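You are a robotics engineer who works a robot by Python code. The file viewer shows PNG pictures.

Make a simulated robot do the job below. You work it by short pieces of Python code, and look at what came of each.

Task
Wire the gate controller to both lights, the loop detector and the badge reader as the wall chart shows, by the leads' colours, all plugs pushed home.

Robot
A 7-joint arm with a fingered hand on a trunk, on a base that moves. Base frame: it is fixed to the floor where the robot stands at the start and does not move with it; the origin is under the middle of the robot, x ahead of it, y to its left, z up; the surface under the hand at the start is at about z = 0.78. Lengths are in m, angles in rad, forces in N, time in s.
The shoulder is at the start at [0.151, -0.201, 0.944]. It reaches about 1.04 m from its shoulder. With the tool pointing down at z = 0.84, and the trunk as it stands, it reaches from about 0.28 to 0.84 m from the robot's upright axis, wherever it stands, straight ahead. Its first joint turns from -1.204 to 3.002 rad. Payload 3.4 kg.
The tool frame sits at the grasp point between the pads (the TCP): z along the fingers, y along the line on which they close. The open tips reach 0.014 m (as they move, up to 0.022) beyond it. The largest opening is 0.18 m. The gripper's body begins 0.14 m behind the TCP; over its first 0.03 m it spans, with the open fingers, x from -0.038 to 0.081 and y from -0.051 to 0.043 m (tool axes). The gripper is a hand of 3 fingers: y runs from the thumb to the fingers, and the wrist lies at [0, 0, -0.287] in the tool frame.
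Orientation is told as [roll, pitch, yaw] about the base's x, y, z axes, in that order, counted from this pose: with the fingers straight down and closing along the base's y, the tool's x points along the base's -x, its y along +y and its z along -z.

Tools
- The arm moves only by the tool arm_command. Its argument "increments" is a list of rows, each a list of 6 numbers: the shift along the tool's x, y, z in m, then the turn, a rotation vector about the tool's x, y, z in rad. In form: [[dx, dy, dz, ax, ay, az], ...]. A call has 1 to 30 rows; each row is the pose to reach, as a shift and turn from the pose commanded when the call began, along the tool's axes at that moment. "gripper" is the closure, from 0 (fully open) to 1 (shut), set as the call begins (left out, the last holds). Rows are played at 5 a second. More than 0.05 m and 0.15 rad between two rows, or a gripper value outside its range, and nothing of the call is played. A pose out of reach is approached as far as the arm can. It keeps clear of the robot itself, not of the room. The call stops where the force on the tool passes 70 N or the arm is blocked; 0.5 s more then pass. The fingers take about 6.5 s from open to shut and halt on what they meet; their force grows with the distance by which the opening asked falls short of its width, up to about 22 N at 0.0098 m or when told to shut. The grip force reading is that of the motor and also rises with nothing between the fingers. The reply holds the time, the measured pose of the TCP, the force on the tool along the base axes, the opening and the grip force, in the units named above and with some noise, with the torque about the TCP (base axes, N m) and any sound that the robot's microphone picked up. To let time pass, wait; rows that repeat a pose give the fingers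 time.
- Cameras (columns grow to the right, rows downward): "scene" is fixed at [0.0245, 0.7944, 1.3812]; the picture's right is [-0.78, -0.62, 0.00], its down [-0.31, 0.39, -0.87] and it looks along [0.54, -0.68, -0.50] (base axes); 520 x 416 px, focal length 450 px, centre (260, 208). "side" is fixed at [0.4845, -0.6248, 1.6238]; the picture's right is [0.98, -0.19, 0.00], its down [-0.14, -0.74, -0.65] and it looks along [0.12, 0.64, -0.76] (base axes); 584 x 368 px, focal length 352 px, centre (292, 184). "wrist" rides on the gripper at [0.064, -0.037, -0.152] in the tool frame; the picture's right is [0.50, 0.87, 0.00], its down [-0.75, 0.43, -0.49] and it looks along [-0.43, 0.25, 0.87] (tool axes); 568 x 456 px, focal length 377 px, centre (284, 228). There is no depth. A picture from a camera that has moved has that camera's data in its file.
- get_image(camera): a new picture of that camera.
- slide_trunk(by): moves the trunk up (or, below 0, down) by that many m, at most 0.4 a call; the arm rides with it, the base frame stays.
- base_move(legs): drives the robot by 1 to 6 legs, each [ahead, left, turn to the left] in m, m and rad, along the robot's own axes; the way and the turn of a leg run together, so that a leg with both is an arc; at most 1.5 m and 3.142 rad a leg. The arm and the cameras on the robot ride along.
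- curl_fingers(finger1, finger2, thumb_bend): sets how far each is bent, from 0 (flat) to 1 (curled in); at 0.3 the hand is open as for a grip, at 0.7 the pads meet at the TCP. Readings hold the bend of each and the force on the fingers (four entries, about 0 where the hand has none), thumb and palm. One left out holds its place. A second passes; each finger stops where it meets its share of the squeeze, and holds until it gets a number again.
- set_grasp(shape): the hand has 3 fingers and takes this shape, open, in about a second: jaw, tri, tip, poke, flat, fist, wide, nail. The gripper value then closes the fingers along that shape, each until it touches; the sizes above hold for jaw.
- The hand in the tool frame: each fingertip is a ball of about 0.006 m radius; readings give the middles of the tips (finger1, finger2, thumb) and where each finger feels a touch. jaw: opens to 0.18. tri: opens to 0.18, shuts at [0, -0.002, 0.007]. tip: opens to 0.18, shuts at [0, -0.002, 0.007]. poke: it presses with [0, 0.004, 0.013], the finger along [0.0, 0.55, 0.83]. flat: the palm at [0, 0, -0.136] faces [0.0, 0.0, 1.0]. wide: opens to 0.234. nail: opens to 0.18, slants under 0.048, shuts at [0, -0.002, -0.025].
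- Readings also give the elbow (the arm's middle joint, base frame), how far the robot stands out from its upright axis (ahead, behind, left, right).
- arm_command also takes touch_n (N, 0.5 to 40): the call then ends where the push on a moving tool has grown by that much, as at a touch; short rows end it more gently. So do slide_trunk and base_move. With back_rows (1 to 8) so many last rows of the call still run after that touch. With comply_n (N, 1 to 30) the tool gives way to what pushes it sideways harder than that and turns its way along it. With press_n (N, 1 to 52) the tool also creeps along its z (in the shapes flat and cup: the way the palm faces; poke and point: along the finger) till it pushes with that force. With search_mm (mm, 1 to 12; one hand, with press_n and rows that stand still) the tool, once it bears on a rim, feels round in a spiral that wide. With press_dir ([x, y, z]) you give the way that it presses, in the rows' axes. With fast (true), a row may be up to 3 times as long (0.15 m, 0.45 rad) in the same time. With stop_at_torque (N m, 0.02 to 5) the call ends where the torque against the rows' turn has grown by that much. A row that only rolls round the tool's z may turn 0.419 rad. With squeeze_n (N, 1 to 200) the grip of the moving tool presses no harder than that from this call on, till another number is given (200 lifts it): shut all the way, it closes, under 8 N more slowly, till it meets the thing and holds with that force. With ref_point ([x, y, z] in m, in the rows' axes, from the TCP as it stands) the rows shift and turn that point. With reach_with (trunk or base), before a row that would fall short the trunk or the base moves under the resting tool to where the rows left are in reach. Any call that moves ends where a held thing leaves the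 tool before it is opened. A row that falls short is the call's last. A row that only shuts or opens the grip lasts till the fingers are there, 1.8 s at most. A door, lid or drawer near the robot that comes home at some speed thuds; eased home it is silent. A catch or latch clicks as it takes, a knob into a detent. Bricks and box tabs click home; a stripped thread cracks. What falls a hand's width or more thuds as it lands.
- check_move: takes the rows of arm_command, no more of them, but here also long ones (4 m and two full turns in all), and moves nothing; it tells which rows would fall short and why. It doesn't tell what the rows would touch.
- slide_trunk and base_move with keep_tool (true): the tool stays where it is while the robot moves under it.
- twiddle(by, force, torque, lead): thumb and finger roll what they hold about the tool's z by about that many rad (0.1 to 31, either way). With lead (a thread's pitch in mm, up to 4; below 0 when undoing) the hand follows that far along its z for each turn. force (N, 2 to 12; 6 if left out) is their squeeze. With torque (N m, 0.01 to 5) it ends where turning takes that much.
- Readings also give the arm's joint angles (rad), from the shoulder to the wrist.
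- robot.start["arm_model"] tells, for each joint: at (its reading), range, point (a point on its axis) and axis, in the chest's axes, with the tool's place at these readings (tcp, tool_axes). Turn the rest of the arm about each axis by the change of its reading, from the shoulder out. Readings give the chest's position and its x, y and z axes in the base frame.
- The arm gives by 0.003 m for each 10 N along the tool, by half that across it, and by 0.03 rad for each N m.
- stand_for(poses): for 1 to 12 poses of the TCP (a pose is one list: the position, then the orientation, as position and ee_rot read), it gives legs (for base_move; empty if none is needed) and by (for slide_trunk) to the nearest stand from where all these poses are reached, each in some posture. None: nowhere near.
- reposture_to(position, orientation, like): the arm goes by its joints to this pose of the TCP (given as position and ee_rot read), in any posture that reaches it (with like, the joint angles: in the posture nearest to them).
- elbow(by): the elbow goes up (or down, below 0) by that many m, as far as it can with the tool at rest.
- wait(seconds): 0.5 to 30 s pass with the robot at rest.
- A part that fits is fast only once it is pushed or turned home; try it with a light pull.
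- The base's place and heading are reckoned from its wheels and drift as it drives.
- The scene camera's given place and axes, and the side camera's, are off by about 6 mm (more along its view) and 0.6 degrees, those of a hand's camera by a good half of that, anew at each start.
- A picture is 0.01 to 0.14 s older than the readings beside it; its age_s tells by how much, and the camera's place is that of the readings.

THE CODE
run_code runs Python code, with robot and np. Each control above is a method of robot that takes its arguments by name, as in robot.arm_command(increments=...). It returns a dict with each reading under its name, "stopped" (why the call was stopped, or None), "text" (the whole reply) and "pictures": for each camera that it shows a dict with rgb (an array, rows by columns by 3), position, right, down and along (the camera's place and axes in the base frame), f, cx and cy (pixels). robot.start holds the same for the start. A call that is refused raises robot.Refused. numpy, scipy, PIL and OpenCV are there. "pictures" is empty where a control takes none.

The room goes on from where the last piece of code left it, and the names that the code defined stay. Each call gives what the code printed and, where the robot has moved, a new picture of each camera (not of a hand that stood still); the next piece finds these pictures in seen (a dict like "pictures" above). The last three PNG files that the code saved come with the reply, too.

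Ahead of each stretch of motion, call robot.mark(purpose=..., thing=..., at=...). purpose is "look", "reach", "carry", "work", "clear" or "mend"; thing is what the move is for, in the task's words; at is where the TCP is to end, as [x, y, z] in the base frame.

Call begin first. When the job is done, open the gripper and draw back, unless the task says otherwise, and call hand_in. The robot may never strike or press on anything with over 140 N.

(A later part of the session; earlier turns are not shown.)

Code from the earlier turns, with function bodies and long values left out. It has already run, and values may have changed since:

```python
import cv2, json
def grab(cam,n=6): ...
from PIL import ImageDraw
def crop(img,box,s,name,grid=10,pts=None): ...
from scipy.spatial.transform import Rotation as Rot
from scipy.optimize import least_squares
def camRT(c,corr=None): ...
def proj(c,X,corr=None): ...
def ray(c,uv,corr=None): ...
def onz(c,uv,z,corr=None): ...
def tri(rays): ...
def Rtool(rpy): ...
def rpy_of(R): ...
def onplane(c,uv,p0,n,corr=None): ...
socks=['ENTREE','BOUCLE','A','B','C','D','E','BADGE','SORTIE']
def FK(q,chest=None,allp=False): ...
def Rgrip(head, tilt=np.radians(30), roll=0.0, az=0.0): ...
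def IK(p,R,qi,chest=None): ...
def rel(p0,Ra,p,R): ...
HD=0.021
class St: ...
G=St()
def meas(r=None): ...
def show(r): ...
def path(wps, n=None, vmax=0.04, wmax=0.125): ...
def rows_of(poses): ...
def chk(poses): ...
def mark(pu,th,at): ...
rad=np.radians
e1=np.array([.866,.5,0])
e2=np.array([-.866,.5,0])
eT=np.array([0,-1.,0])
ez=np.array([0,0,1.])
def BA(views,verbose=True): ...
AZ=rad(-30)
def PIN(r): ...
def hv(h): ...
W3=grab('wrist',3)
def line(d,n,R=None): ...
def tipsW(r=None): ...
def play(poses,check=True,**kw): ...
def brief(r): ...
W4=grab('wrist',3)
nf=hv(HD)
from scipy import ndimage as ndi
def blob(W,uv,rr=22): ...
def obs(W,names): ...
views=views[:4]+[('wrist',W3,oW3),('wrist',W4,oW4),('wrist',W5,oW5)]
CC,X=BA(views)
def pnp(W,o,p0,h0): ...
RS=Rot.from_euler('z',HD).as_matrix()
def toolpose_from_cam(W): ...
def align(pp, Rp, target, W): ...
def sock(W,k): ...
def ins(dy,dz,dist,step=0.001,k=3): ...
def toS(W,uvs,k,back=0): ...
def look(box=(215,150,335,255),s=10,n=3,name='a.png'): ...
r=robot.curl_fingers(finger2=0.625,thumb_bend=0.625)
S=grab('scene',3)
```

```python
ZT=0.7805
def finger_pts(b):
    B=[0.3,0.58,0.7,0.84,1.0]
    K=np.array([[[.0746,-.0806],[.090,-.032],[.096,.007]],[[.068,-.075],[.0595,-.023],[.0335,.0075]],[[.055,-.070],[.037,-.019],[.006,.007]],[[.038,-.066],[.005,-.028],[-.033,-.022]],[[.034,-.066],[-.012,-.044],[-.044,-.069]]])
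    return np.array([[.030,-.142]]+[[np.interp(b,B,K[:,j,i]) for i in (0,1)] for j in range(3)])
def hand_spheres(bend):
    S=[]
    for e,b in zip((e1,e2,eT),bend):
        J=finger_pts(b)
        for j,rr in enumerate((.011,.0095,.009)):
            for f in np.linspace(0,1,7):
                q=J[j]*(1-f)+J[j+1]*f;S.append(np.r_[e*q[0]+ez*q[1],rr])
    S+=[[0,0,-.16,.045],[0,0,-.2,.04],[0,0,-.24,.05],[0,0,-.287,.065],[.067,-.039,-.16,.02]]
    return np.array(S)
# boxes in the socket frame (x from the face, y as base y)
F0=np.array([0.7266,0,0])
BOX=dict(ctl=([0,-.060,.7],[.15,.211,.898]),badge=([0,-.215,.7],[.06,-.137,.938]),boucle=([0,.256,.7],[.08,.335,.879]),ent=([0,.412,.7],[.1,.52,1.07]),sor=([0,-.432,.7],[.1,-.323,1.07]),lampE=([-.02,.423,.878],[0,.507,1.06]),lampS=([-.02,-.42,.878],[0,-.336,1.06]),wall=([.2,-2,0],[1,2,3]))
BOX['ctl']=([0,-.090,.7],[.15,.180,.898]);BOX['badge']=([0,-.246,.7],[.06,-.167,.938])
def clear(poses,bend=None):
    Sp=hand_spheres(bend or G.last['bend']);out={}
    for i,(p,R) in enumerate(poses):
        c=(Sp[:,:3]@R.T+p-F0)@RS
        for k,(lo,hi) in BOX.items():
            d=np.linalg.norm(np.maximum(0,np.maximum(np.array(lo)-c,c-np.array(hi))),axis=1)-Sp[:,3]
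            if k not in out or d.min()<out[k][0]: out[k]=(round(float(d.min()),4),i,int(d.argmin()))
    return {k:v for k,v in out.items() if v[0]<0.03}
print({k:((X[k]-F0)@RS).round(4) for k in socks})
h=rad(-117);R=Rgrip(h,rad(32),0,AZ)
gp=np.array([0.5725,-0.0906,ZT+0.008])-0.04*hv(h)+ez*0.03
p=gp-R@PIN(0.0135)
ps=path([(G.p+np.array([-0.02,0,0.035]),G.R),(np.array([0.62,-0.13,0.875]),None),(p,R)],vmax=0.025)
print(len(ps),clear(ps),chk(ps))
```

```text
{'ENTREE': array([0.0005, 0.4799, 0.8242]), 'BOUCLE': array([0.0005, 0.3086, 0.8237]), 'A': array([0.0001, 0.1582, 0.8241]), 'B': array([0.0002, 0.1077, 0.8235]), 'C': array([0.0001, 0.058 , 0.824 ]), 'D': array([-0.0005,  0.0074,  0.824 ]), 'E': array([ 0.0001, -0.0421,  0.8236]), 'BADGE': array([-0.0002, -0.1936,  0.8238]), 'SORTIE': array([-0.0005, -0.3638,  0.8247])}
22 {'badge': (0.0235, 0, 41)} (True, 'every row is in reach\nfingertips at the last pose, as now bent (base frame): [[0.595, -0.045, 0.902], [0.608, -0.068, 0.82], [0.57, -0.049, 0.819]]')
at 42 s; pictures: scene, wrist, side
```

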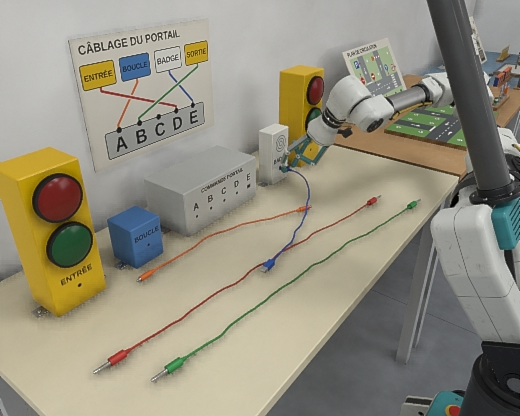

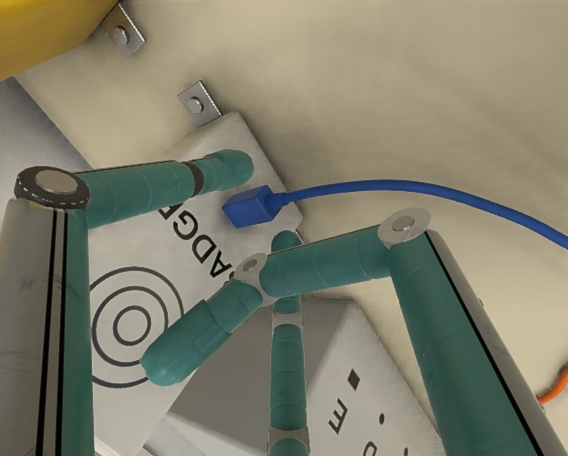

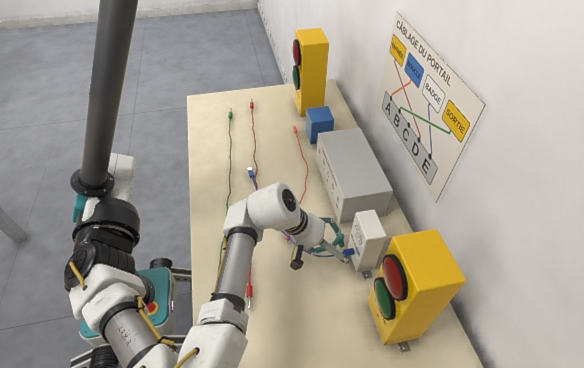

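```python
BOX=dict(ctl=([0,-.076,.7],[.15,.196,.898]),badge=([0,-.231,.7],[.06,-.152,.938]),boucle=([0,.271,.7],[.08,.35,.879]),ent=([0,.427,.7],[.1,.535,1.07]),sor=([0,-.417,.7],[.1,-.308,1.07]),lampE=([-.02,.438,.878],[0,.522,1.06]),lampS=([-.02,-.406,.878],[0,-.322,1.06]),wall=([.2,-2,0],[1,2,3]))
print(clear(ps))
mark('reach','orange lead plug',p)
r=play(ps);brief(r)
Wg=look(box=(0,0,568,456),s=2)
crop(Wg,(170,120,330,240),7,'b.png')
```

```text
{'badge': (0.0235, 0, 41)}
t 46.8 stop None p [0.5957, -0.046, 0.8186] rpy [-0.307, -0.482, -1.441] F [0.4, -0.3, -0.5] M [0.0, 0.0, 0.01] 
  ff [0.0, 0.0, 0.1, 0.0, 0.0, 0.0] bend [1.0, 0.62, 0.62] tips [[-0.021, 0.012, 0.0066], [0.0003, -0.0252, 0.0078]] q [2.62, 0.117, -1.937, 1.616, 2.274, -1.859, 1.255]
at 47 s; pictures: scene, wrist, side, a.png, b.png
```

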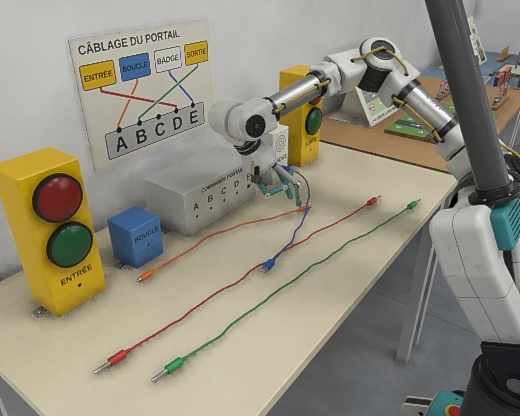

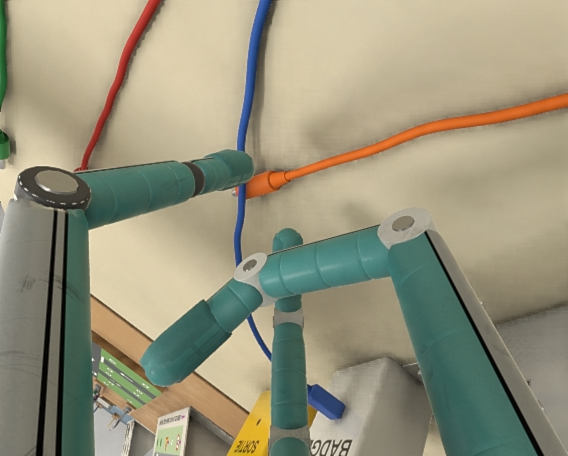

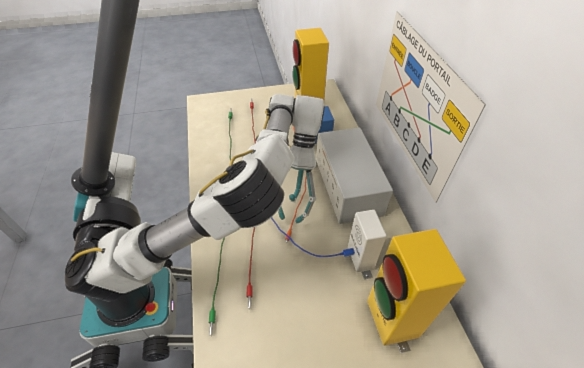

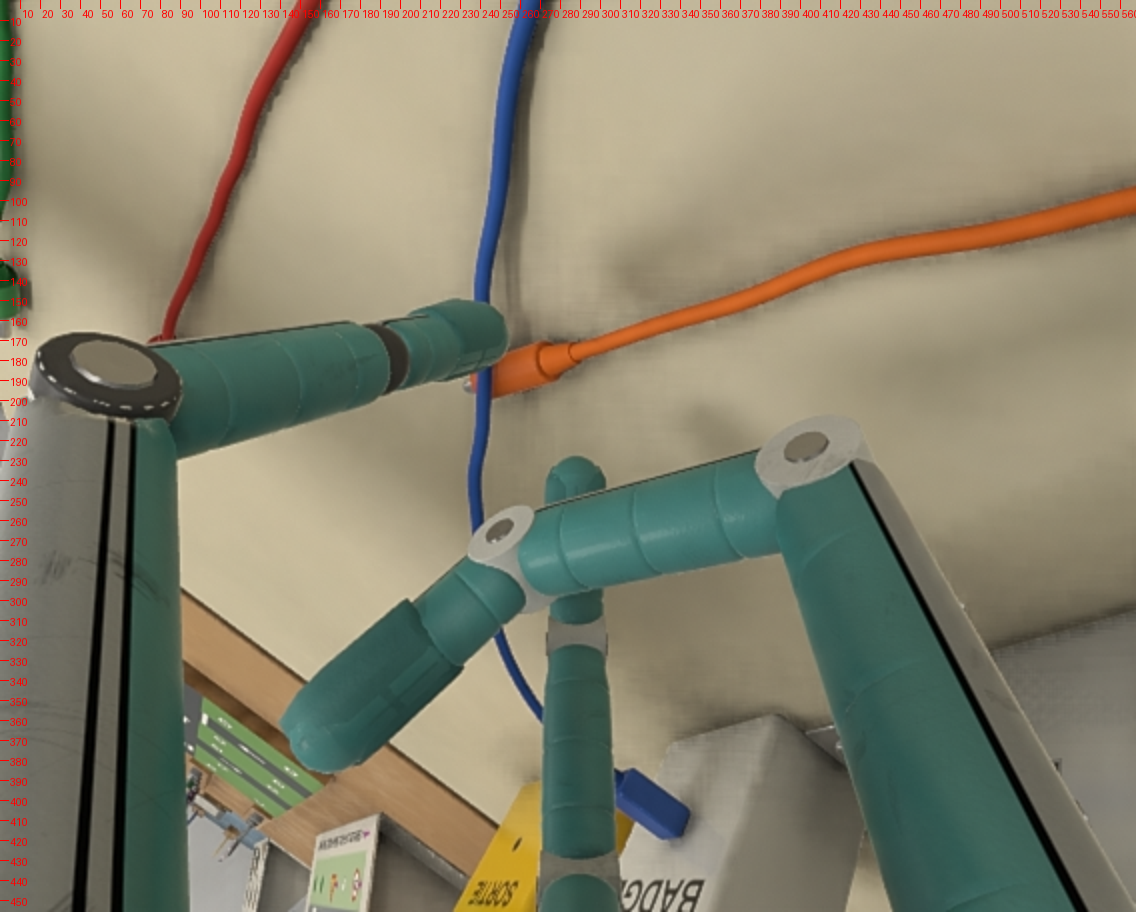

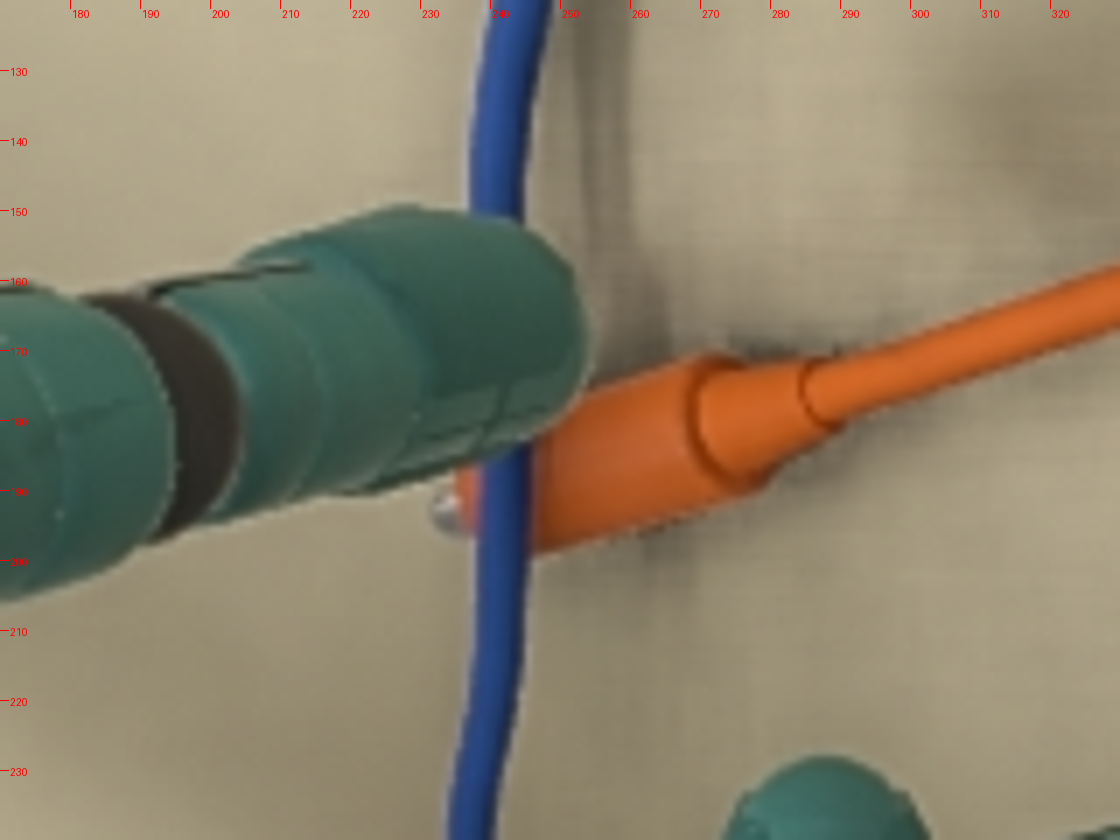

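```python
from scipy.spatial import ConvexHull
HUE=dict(o=(8,30,0.62),r=(-15,8,0.5),g=(105,150,0.35),b=(205,250,0.4))
def cmask(W,col,box,up=4):
    im=cv2.resize(W['rgb'][box[1]:box[3],box[0]:box[2]].astype(np.float32)/255,None,fx=up,fy=up,interpolation=cv2.INTER_CUBIC).clip(0,1)
    hsv=cv2.cvtColor(im,cv2.COLOR_RGB2HSV);H,S_,V=hsv[...,0],hsv[...,1],hsv[...,2]
    lo,hi,s=HUE[col];Hs=np.where(H>330,H-360,H)
    m=(Hs>lo)&(Hs<hi)&(S_>s)&(V>0.08)
    m=ndi.binary_fill_holes(ndi.binary_opening(m,iterations=3))
    occ=ndi.binary_opening((H>155)&(H<(195 if col=='b' else 260))&(S_>0.25)&(V>0.1),iterations=3)
    return m,occ
def contour(W,col,box,up=4):
    m,occ=cmask(W,col,box,up)
    bad=ndi.distance_transform_edt(~occ)<3*up if occ.any() else np.zeros_like(m)
    bad[:up]=bad[-up:]=True;bad[:,:up]=bad[:,-up:]=True
    cs,_=cv2.findContours(m.astype(np.uint8),cv2.RETR_EXTERNAL,cv2.CHAIN_APPROX_NONE)
    P=np.concatenate([c[:,0] for c in cs]);P=P[~bad[P[:,1],P[:,0]]][::3]
    return (P+.5)/up+np.array(box[:2])
def axis_of(h,pit): return np.array([np.cos(h)*np.cos(pit),np.sin(h)*np.cos(pit),np.sin(pit)])
TH=np.linspace(0,2*np.pi,40,endpoint=False)
def ring(p,a,s,rr):
    u=np.cross(ez,a);u/=np.linalg.norm(u);v=np.cross(a,u);return p+a*s+rr*(np.outer(np.cos(TH),u)+np.outer(np.sin(TH),v))
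def parts(d):
    L,Rr=d['L'],d['R']
    return [[(0,Rr-.0008),(-.0008,Rr),(-L+.0008,Rr),(-L,Rr-.0008)],[(-L,d['b0']),(-L-d['bl'],d['b1'])],[(0,d['pr']),(d['pl']-.001,d['pr']),(d['pl'],d['pr']-.001)]]
def hulls(W,p,a,d,cam='wrist'):
    return [ConvexHull(proj(W,np.concatenate([ring(p,a,s,rr) for s,rr in pr]),CC[cam])) for pr in parts(d)]
def sdf(Hh,P): return (P@Hh.equations[:,:2].T+Hh.equations[:,2]).max(1)
def sel(W,P,p,a,d,tol):
    Hs=hulls(W,p,a,d);e=np.minimum(sdf(Hs[0],P),sdf(Hs[1],P))
    q=proj(W,np.array([p-a*d['L'],p-a*(d['L']+d['bl']*0.8)]),CC['wrist']);t=q[1]-q[0]
    return P[(np.abs(e)<tol)&((P-q[1])@t<0)]
def draw(W,p,a,d,box,s,name,P=None,cam='wrist',pts=None):
    im=crop(W,box,s,name,pts=pts);dr=ImageDraw.Draw(im)
    for Hh in hulls(W,p,a,d,cam):
        q=(Hh.points[Hh.vertices]-box[:2])*s;dr.line([tuple(x) for x in np.r_[q,q[:1]]],fill=(255,255,0))
    if P is not None:
        for x in (P-box[:2])*s: dr.ellipse([x[0]-1,x[1]-1,x[0]+1,x[1]+1],fill=(0,255,255))
    im.save(name)
def fit_table(Ws,col,boxes,p0,h0,d,free=()):
    Ps=[contour(W,col,b) for W,b in zip(Ws,boxes)];d=dict(d)
    x=np.r_[np.tile(p0[:2],len(Ws)),h0,[d[k] for k in free]];n=len(Ws)
    def un(x,i):
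        dd=dict(d);dd.update(zip(free,x[2*n+1:]));return np.r_[x[2*i:2*i+2],ZT+dd['R']],hv(x[2*n]),dd
    for tol in (14,5,2.5):
        Q=[sel(W,P,*un(x,i),tol) for i,(W,P) in enumerate(zip(Ws,Ps))]
        def f(x):
            o=[]
            for i,(W,P) in enumerate(zip(Ws,Q)):
                Hs=hulls(W,*un(x,i));o.append(np.minimum(sdf(Hs[0],P),sdf(Hs[1],P)))
            return np.concatenate(o)
        s=least_squares(f,x,x_scale=[.001]*(2*n)+[.03]+[.001]*len(free),loss='soft_l1',f_scale=0.7);x=s.x
    print(x[:2*n],'head',np.degrees(x[2*n]),dict(zip(free,x[2*n+1:].round(4))),'rms',np.sqrt(np.mean(s.fun**2)))
    return un(x,n-1)+(Q[-1],)
DO=dict(L=.027,R=.0058,b0=.0046,b1=.003,bl=.012,pl=.009,pr=.00275)
p0=np.array([0.5725,-0.0906,0])+hv(rad(-117))*.0135
po,ao,DO,Q=fit_table([W3,W4],'o',[(130,0,300,70)]*2,p0,rad(-117),DO,('L','R','b0','b1'))
draw(W4,po,ao,DO,(125,0,275,65),8,'a.png',Q)
po,ao,_,Q=fit_table([Wg],'o',[(220,155,310,215)],p0,rad(-117),DO)
draw(Wg,po,ao,DO,(220,155,310,215),12,'b.png',Q)
for uv,z in [((243,190),.794),((241,145),.791),((248,80),.787),((262,10),.784),((237,240),.798)]:
    q=onz(Wg,uv,z,CC['wrist'])-po;print(q@ao,q@np.cross(ez,ao))
```

```text
[ 0.5673 -0.1009  0.5668 -0.1019] head -117.28308410943774 {'L': np.float64(0.0286), 'R': np.float64(0.0056), 'b0': np.float64(0.0042), 'b1': np.float64(0.0025)} rms 0.18447179436749253
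[ 0.5701 -0.0993] head -115.03198635051139 {} rms 0.37534240763587334
-0.01058354789905634 -0.003603910658009932
-0.026798181610062928 -0.026780148360737926
-0.05046090668668169 -0.051678919288681166
-0.07316998213620603 -0.07104299315528716
0.018912636169710763 0.02694229280366386
at 47 s; pictures: a.png, b.png
```

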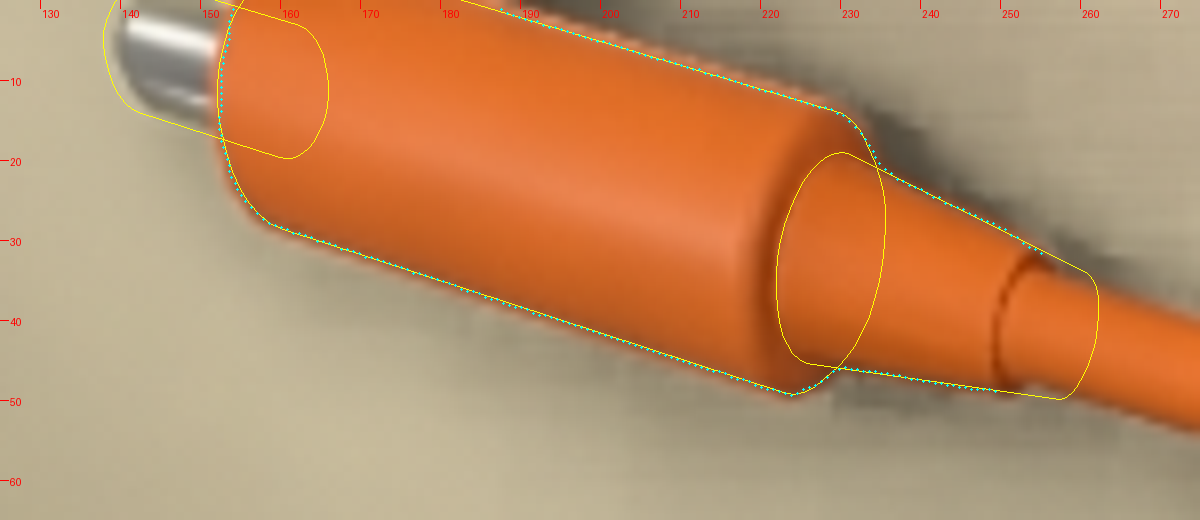

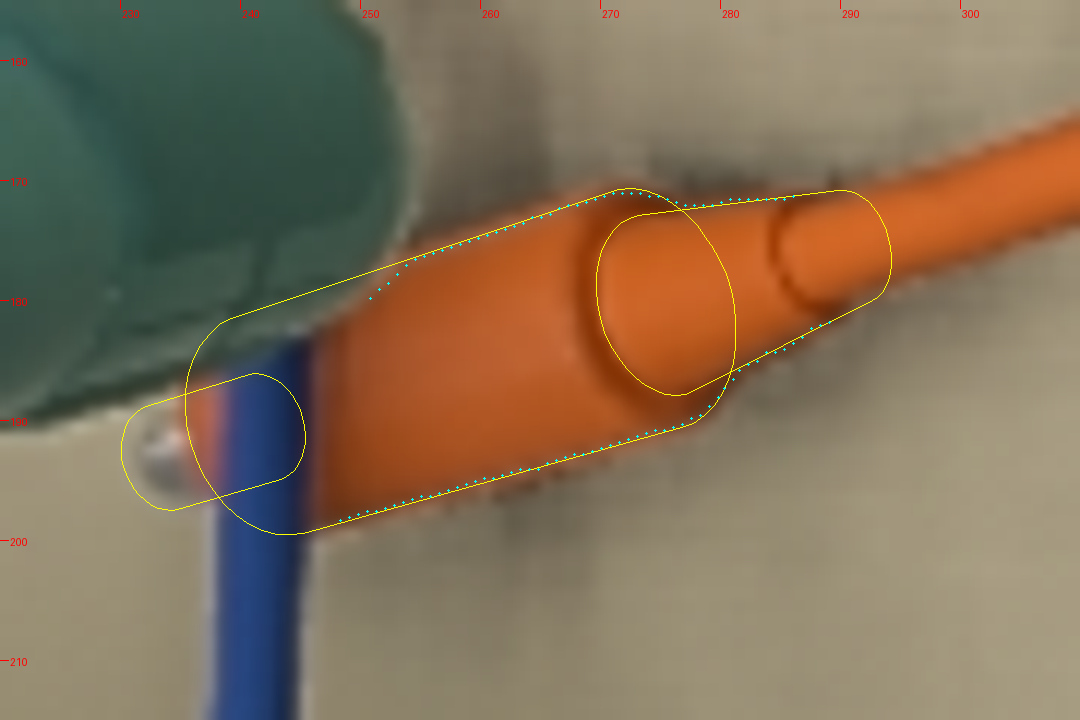

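```python
DO.update(bl=.010,b1=.0028,pl=.008,L=.0283)
def err(W): 
    return G.p-(meas()[0]+toolpose_from_cam(W)[0])/2
e=err(Wg);print(e)
h=rad(-115.5);R=Rgrip(h,rad(32),0,AZ)
gp=po-0.018*hv(h);gp[2]=0.7882
pg=gp-R@PIN(0.012)+e
mark('reach','orange lead plug',pg)
r=play(path([(pg-hv(h)*0.028+ez*0.008,R),(pg-hv(h)*0.02+ez*0.0,R),(pg,R)],vmax=0.007));brief(r);print(tipsW())
Wh=look(box=(180,120,360,260),s=6)
```

```text
[-0.     -0.0014  0.0023]
t 49.3 stop None p [0.5823, -0.0749, 0.7912] rpy [-0.302, -0.473, -1.419] F [0.0, -0.1, -0.5] M [0.01, 0.0, 0.04] 
  ff [0.1, 0.0, 0.0, 0.0, 0.1, 0.0] bend [1.0, 0.62, 0.62] tips [[-0.021, 0.012, 0.0066], [0.0003, -0.0252, 0.0078]] q [2.606, 0.202, -1.958, 1.763, 2.224, -1.794, 1.278]
[[ 0.582  -0.0761  0.8739]
 [ 0.5952 -0.0964  0.792 ]
 [ 0.5562 -0.0786  0.7911]]
at 49 s; pictures: scene, wrist, side, a.png
```

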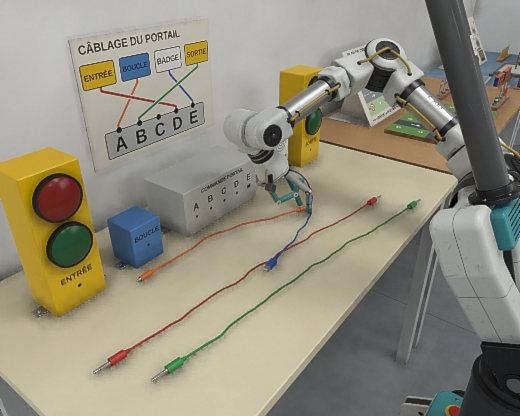

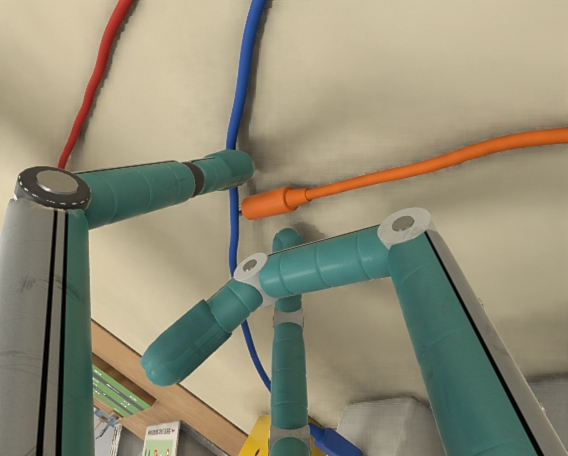

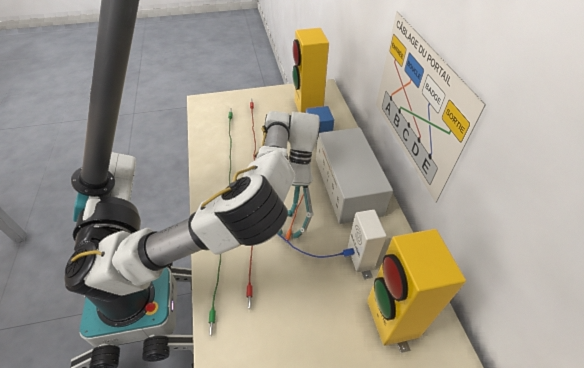

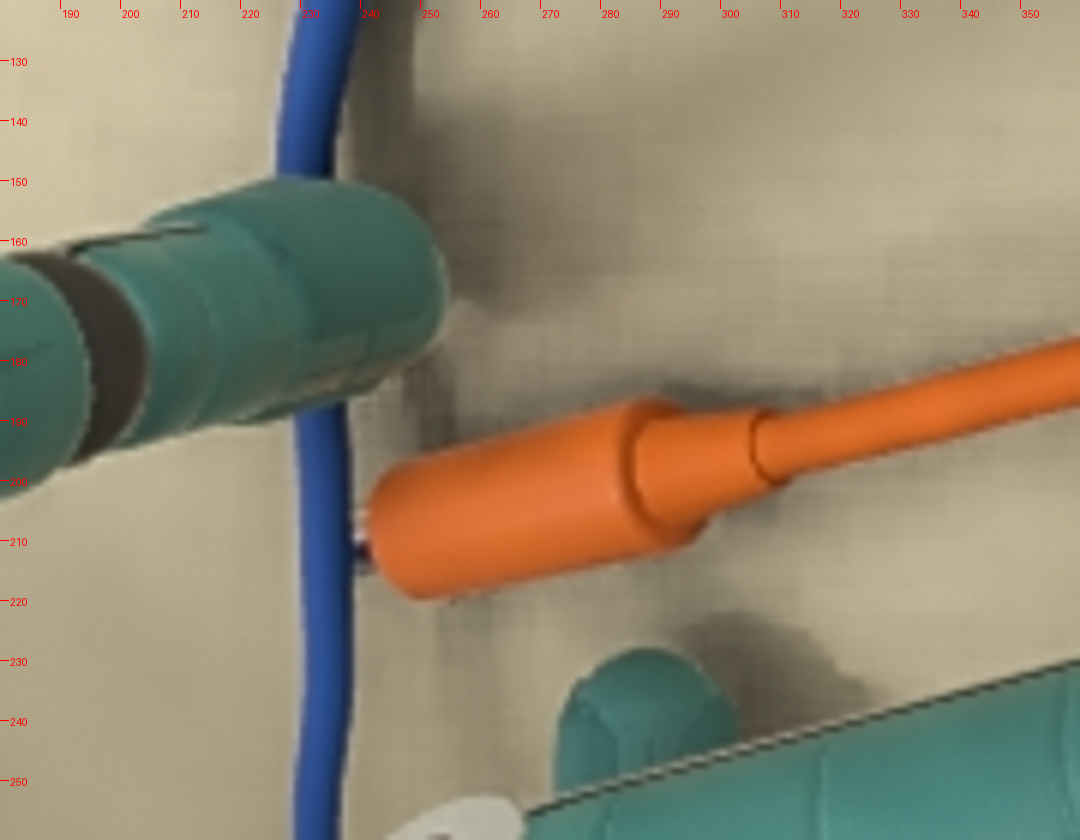

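```python
po,ao,_,Q=fit_table([Wh],'o',[(230,170,330,235)],po,h,DO)
def inplug(P,p,a):
    u=np.cross(ez,a);u/=np.linalg.norm(u);return (P-p)@np.array([a,u,np.cross(a,u)]).T
print(inplug(tipsW()[1:],po,ao))
r=robot.curl_fingers(finger2=0.73,thumb_bend=0.73);G.last=r;brief(r);print(inplug(tipsW()[1:],po,ao))
Wi=look(box=(180,120,360,260),s=6)
```

```text
[ 0.5704 -0.1015] head -114.5491144413063 {} rms 0.22060600584138848
[[-0.0149  0.0204  0.0058]
 [-0.0149 -0.0225  0.005 ]]
t 50.5 stop None p [0.5833, -0.0746, 0.7933] rpy [-0.303, -0.473, -1.42] F [-1.2, -0.7, 5.4] M [-0.04, 0.04, 0.0] 
  ff [0.0, 7.3, 0.0, 0.1, 8.5, 0.0] bend [1.0, 0.69, 0.69] tips [[-0.0069, 0.0072, 0.0059], [-0.0003, -0.0101, 0.0081]] q [2.606, 0.201, -1.957, 1.759, 2.227, -1.798, 1.276]
   mean force : [-0.49, -0.13, 2.51]
   touch : [None, [-0.0048, 0.0042, 0.0073], [-0.0013, -0.0057, 0.009]]
[[-0.0245  0.0101  0.0034]
 [-0.0212 -0.0082  0.0031]]
at 51 s; pictures: scene, wrist, side, a.png
```

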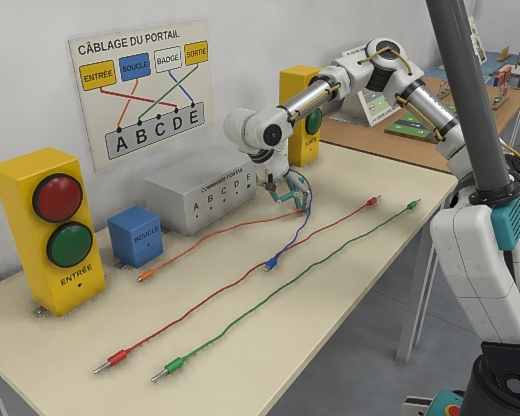

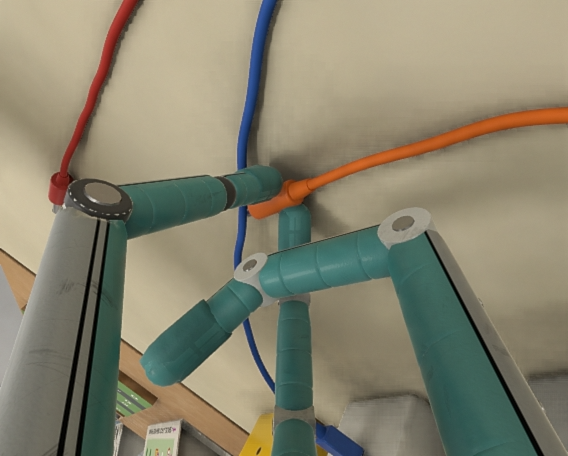

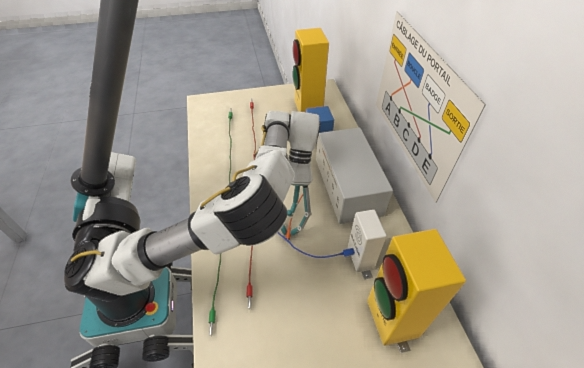

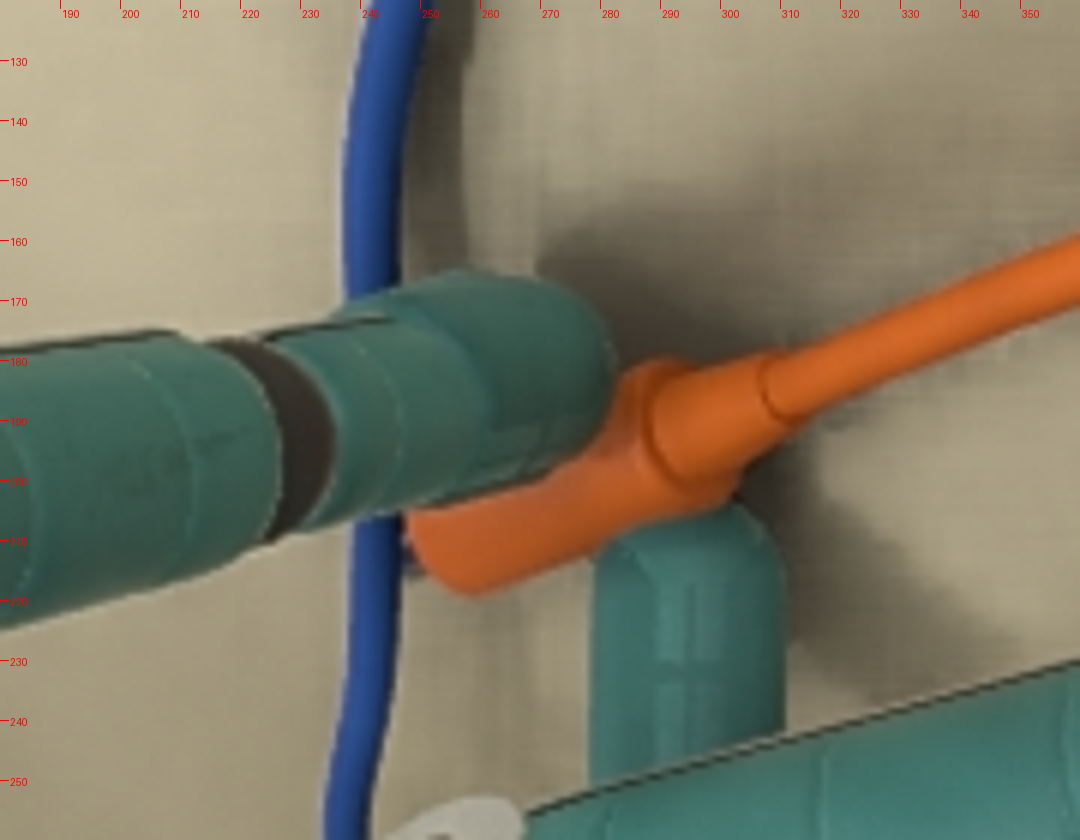

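```python
PN=np.array([-0.002,-0.001,0.008])
Rpre=Rot.from_euler('z',HD).as_matrix()@Rot.from_euler('x',rad(4)).as_matrix()@Rgrip(rad(-22),rad(32),0,AZ)
pre=X['A']-0.050*nf+np.array([0,0,.002])-Rpre@PN
mark('carry','orange lead plug',pre)
ps=path([(G.p-hv(h)*0.016+ez*0.008,G.R),(np.array([0.583,-0.02,0.86]),None),(np.array([0.60,0.11,0.865]),Rpre),(pre,Rpre)],vmax=0.02,wmax=0.11)
print(len(ps),clear(ps))
r=play(ps);brief(r)
Wj=look(box=(200,140,340,270),s=8)
```

```text
24 {'ctl': (0.0278, 23, 34)}
t 55.7 stop None p [0.6691, 0.1582, 0.8293] rpy [-0.224, -0.488, 0.201] F [0.3, 0.0, -0.4] M [-0.03, 0.0, 0.02] 
  ff [0.1, 6.8, 0.1, 0.0, 6.8, 0.1] bend [1.0, 0.69, 0.69] tips [[-0.0066, 0.0083, 0.0056], [-0.0003, -0.0101, 0.0081]] q [2.527, -0.002, -1.716, 1.827, 1.539, -1.564, 0.084]
   touch : [None, [-0.0048, 0.0046, 0.009], [-0.0013, -0.0052, 0.0098]]
at 56 s; pictures: scene, wrist, side, a.png
```

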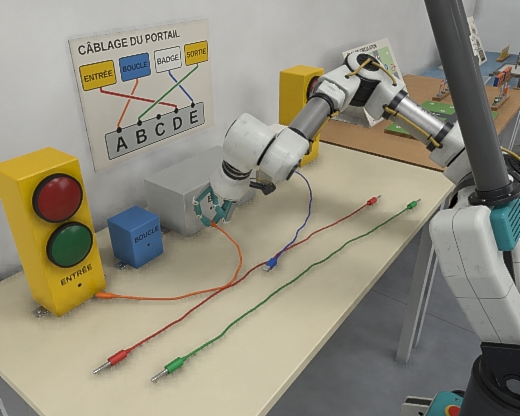

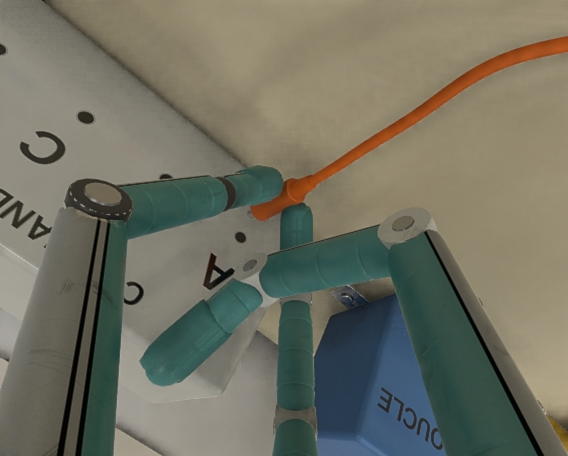

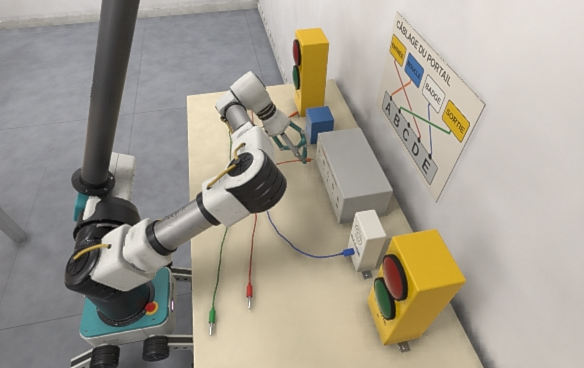

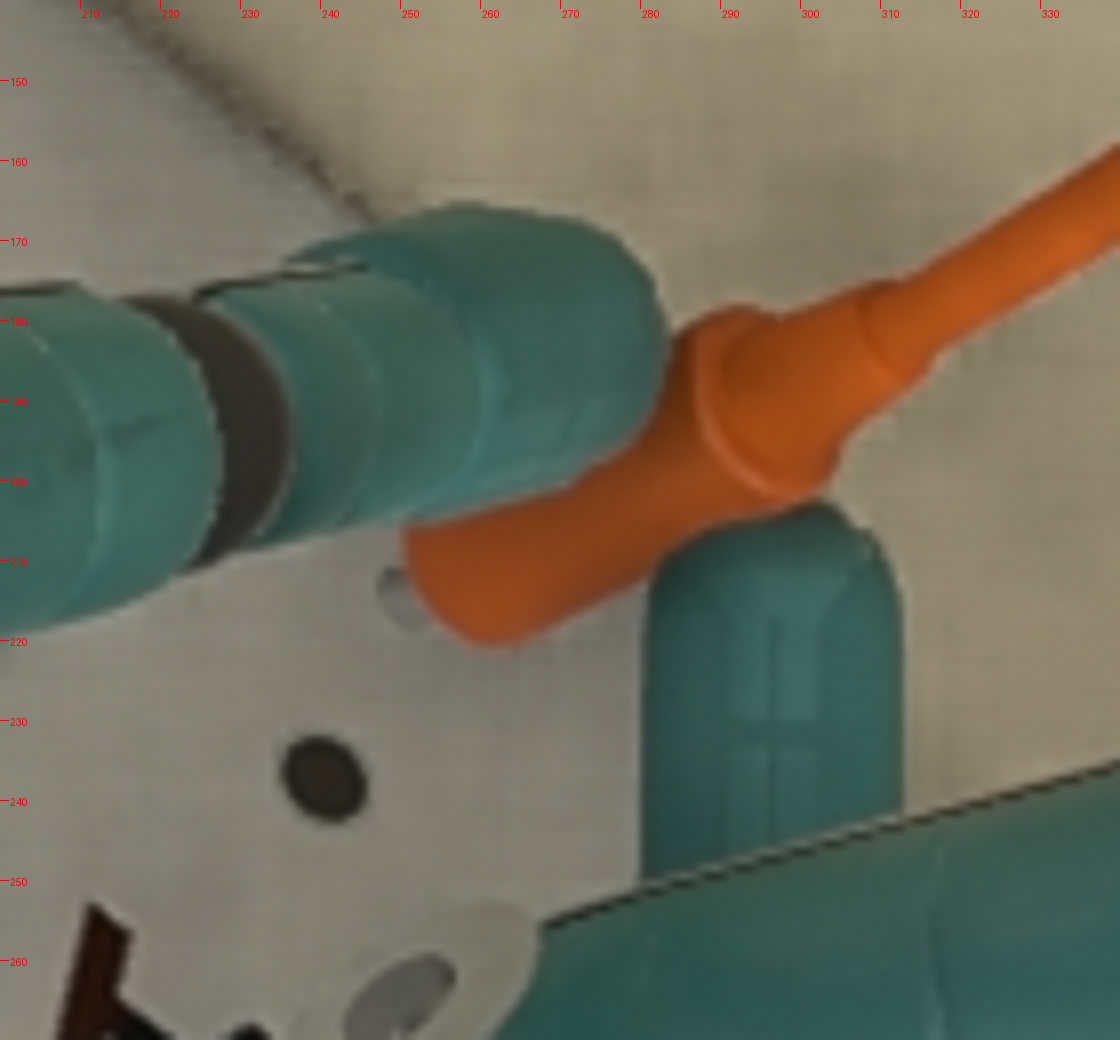

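```python
def fit_hand(W,col,d,h0,box=(215,160,335,250),s0=0.02,dz=0.003,pinpts=None,name='a.png',pit0=0.,prior=1.0):
    P=contour(W,col,box);pm,Rm=toolpose_from_cam(W)
    mid=pm+Rm@np.mean(W['r']['fingertips'][1:],0)
    x=np.r_[mid+axis_of(h0,pit0)*s0-ez*dz,h0,pit0]
    for tol in (16,8,4,2):
        Q=sel(W,P,x[:3],axis_of(*x[3:]),d,tol)
        def f(x):
            a=axis_of(*x[3:]);Hs=hulls(W,x[:3],a,d);m=inplug(mid,x[:3],a)
            o=[np.minimum(sdf(Hs[0],Q),sdf(Hs[1],Q)),np.array([m[1]/.0015,(m[2]-dz)/.0015])*prior]
            if pinpts is not None:o+= [sdf(Hs[2],np.array(pinpts))]*4
            return np.concatenate(o)
        s=least_squares(f,x,x_scale=[.001]*3+[.03]*2,loss='soft_l1',f_scale=0.8);x=s.x
    a=axis_of(*x[3:]);cov=np.linalg.inv(s.jac.T@s.jac)
    print('front',x[:3],'head,pitch',np.degrees(x[3:]),'rms',np.sqrt(np.mean(s.fun**2)).round(2),'sd',np.sqrt(np.diag(cov)),'\n tips',inplug(pm+np.array(W['r']['fingertips'][1:])@Rm.T,x[:3],a))
    draw(W,x[:3],a,d,box,1100/(box[2]-box[0]),name,Q,pts=pinpts)
    return x[:3],a
def R_of(a):
    u=np.cross(ez,a);u/=np.linalg.norm(u);return np.array([a,u,np.cross(a,u)]).T
po,ao=fit_hand(Wj,'o',DO,rad(-10))
o=obs(Wj,['A','C']);views.append(('wrist',Wj,o))
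print(sock(Wj,'A'),X['A'])
D=grab('side',3);draw(D,po,ao,DO,(270,100,330,180),12,'b.png',cam='side')
```

```text
front [0.6946 0.1529 0.8212] head,pitch [-9.6469  2.0987] rms 0.23 sd [0.0016 0.0003 0.001  0.0122 0.0312] 
 tips [[-0.0207  0.0105  0.005 ]
 [-0.02   -0.009   0.0034]]
A [240.2966 239.8283] [240.5767 237.4119] 94.7
C [ 86.102  120.9984] [ 85.7896 117.6243] 165.0
[0.7228 0.1574 0.823 ] [0.7233 0.1581 0.8241]
at 56 s; pictures: a.png, b.png
```

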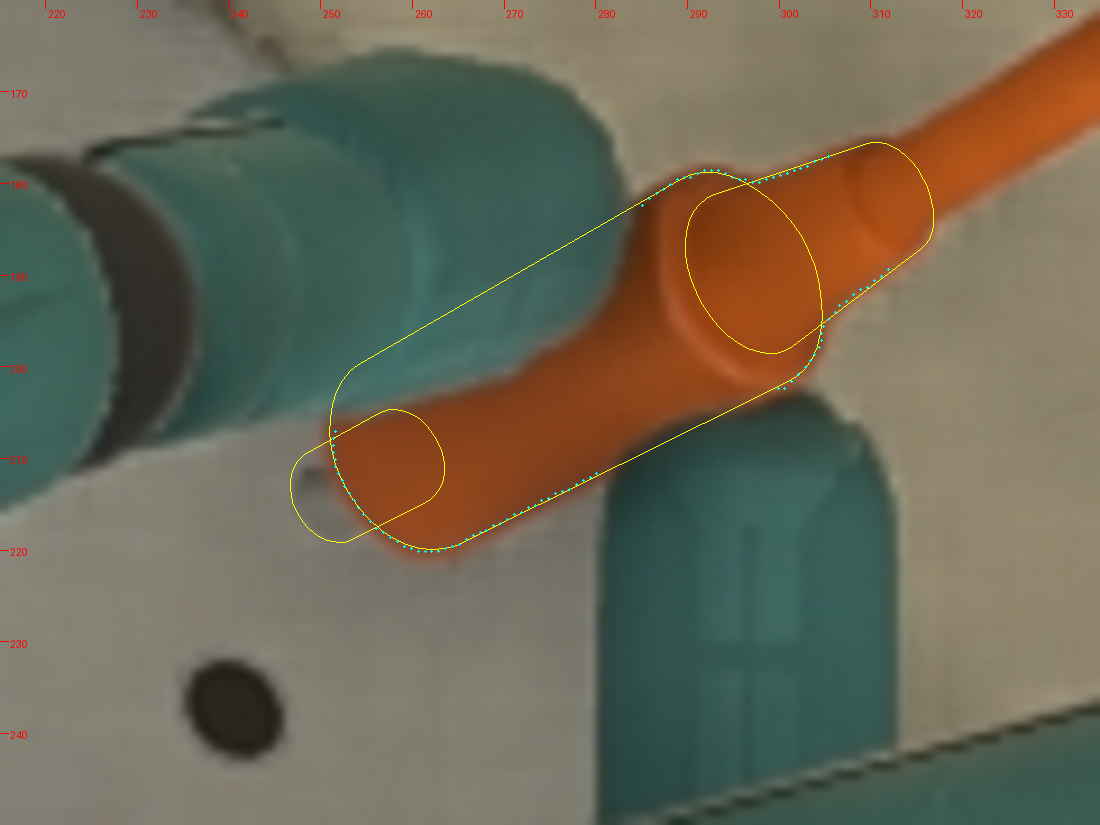

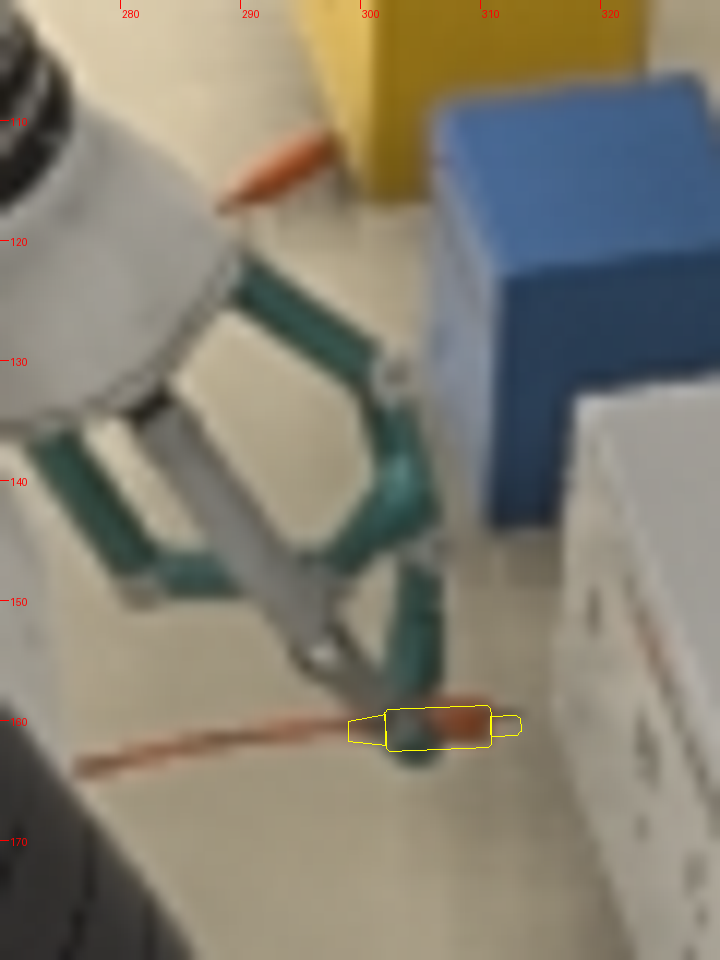

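```python
DO['pr']=0.0024
pn,Rn=align(po,R_of(ao),sock(Wj,'A')-nf*(DO['pl']+0.003),Wj)
mark('carry','orange lead plug',pn)
r=play(path([(pn,Rn)],vmax=0.008,wmax=0.07));brief(r)
Wk=look(box=(225,185,285,235),s=20,name='b.png')
po,ao=fit_hand(Wk,'o',DO,HD);print((po+ao*DO['pl']-X['A'])@RS)
```

```text
t 57.3 stop None p [0.685, 0.1575, 0.8333] rpy [-0.212, -0.462, 0.382] F [-0.3, 0.8, -0.4] M [0.0, 0.0, 0.02] 
  ff [0.1, 6.6, 0.0, 0.1, 6.9, 0.0] bend [1.0, 0.69, 0.69] tips [[-0.0066, 0.0083, 0.0056], [-0.0003, -0.0101, 0.0081]] q [2.512, 0.066, -1.703, 1.834, 1.513, -1.482, -0.14]
   touch : [None, [-0.0057, 0.0044, 0.0095], [-0.0009, -0.0058, 0.0093]]
front [0.7128 0.1585 0.8261] head,pitch [0.3776 1.1304] rms 0.22 sd [0.0013 0.0005 0.001  0.0124 0.0305] 
 tips [[-0.0205  0.0106  0.0048]
 [-0.0196 -0.009   0.0033]]
[-0.0025  0.0005  0.0022]
at 57 s; pictures: scene, wrist, side, b.png, a.png
```

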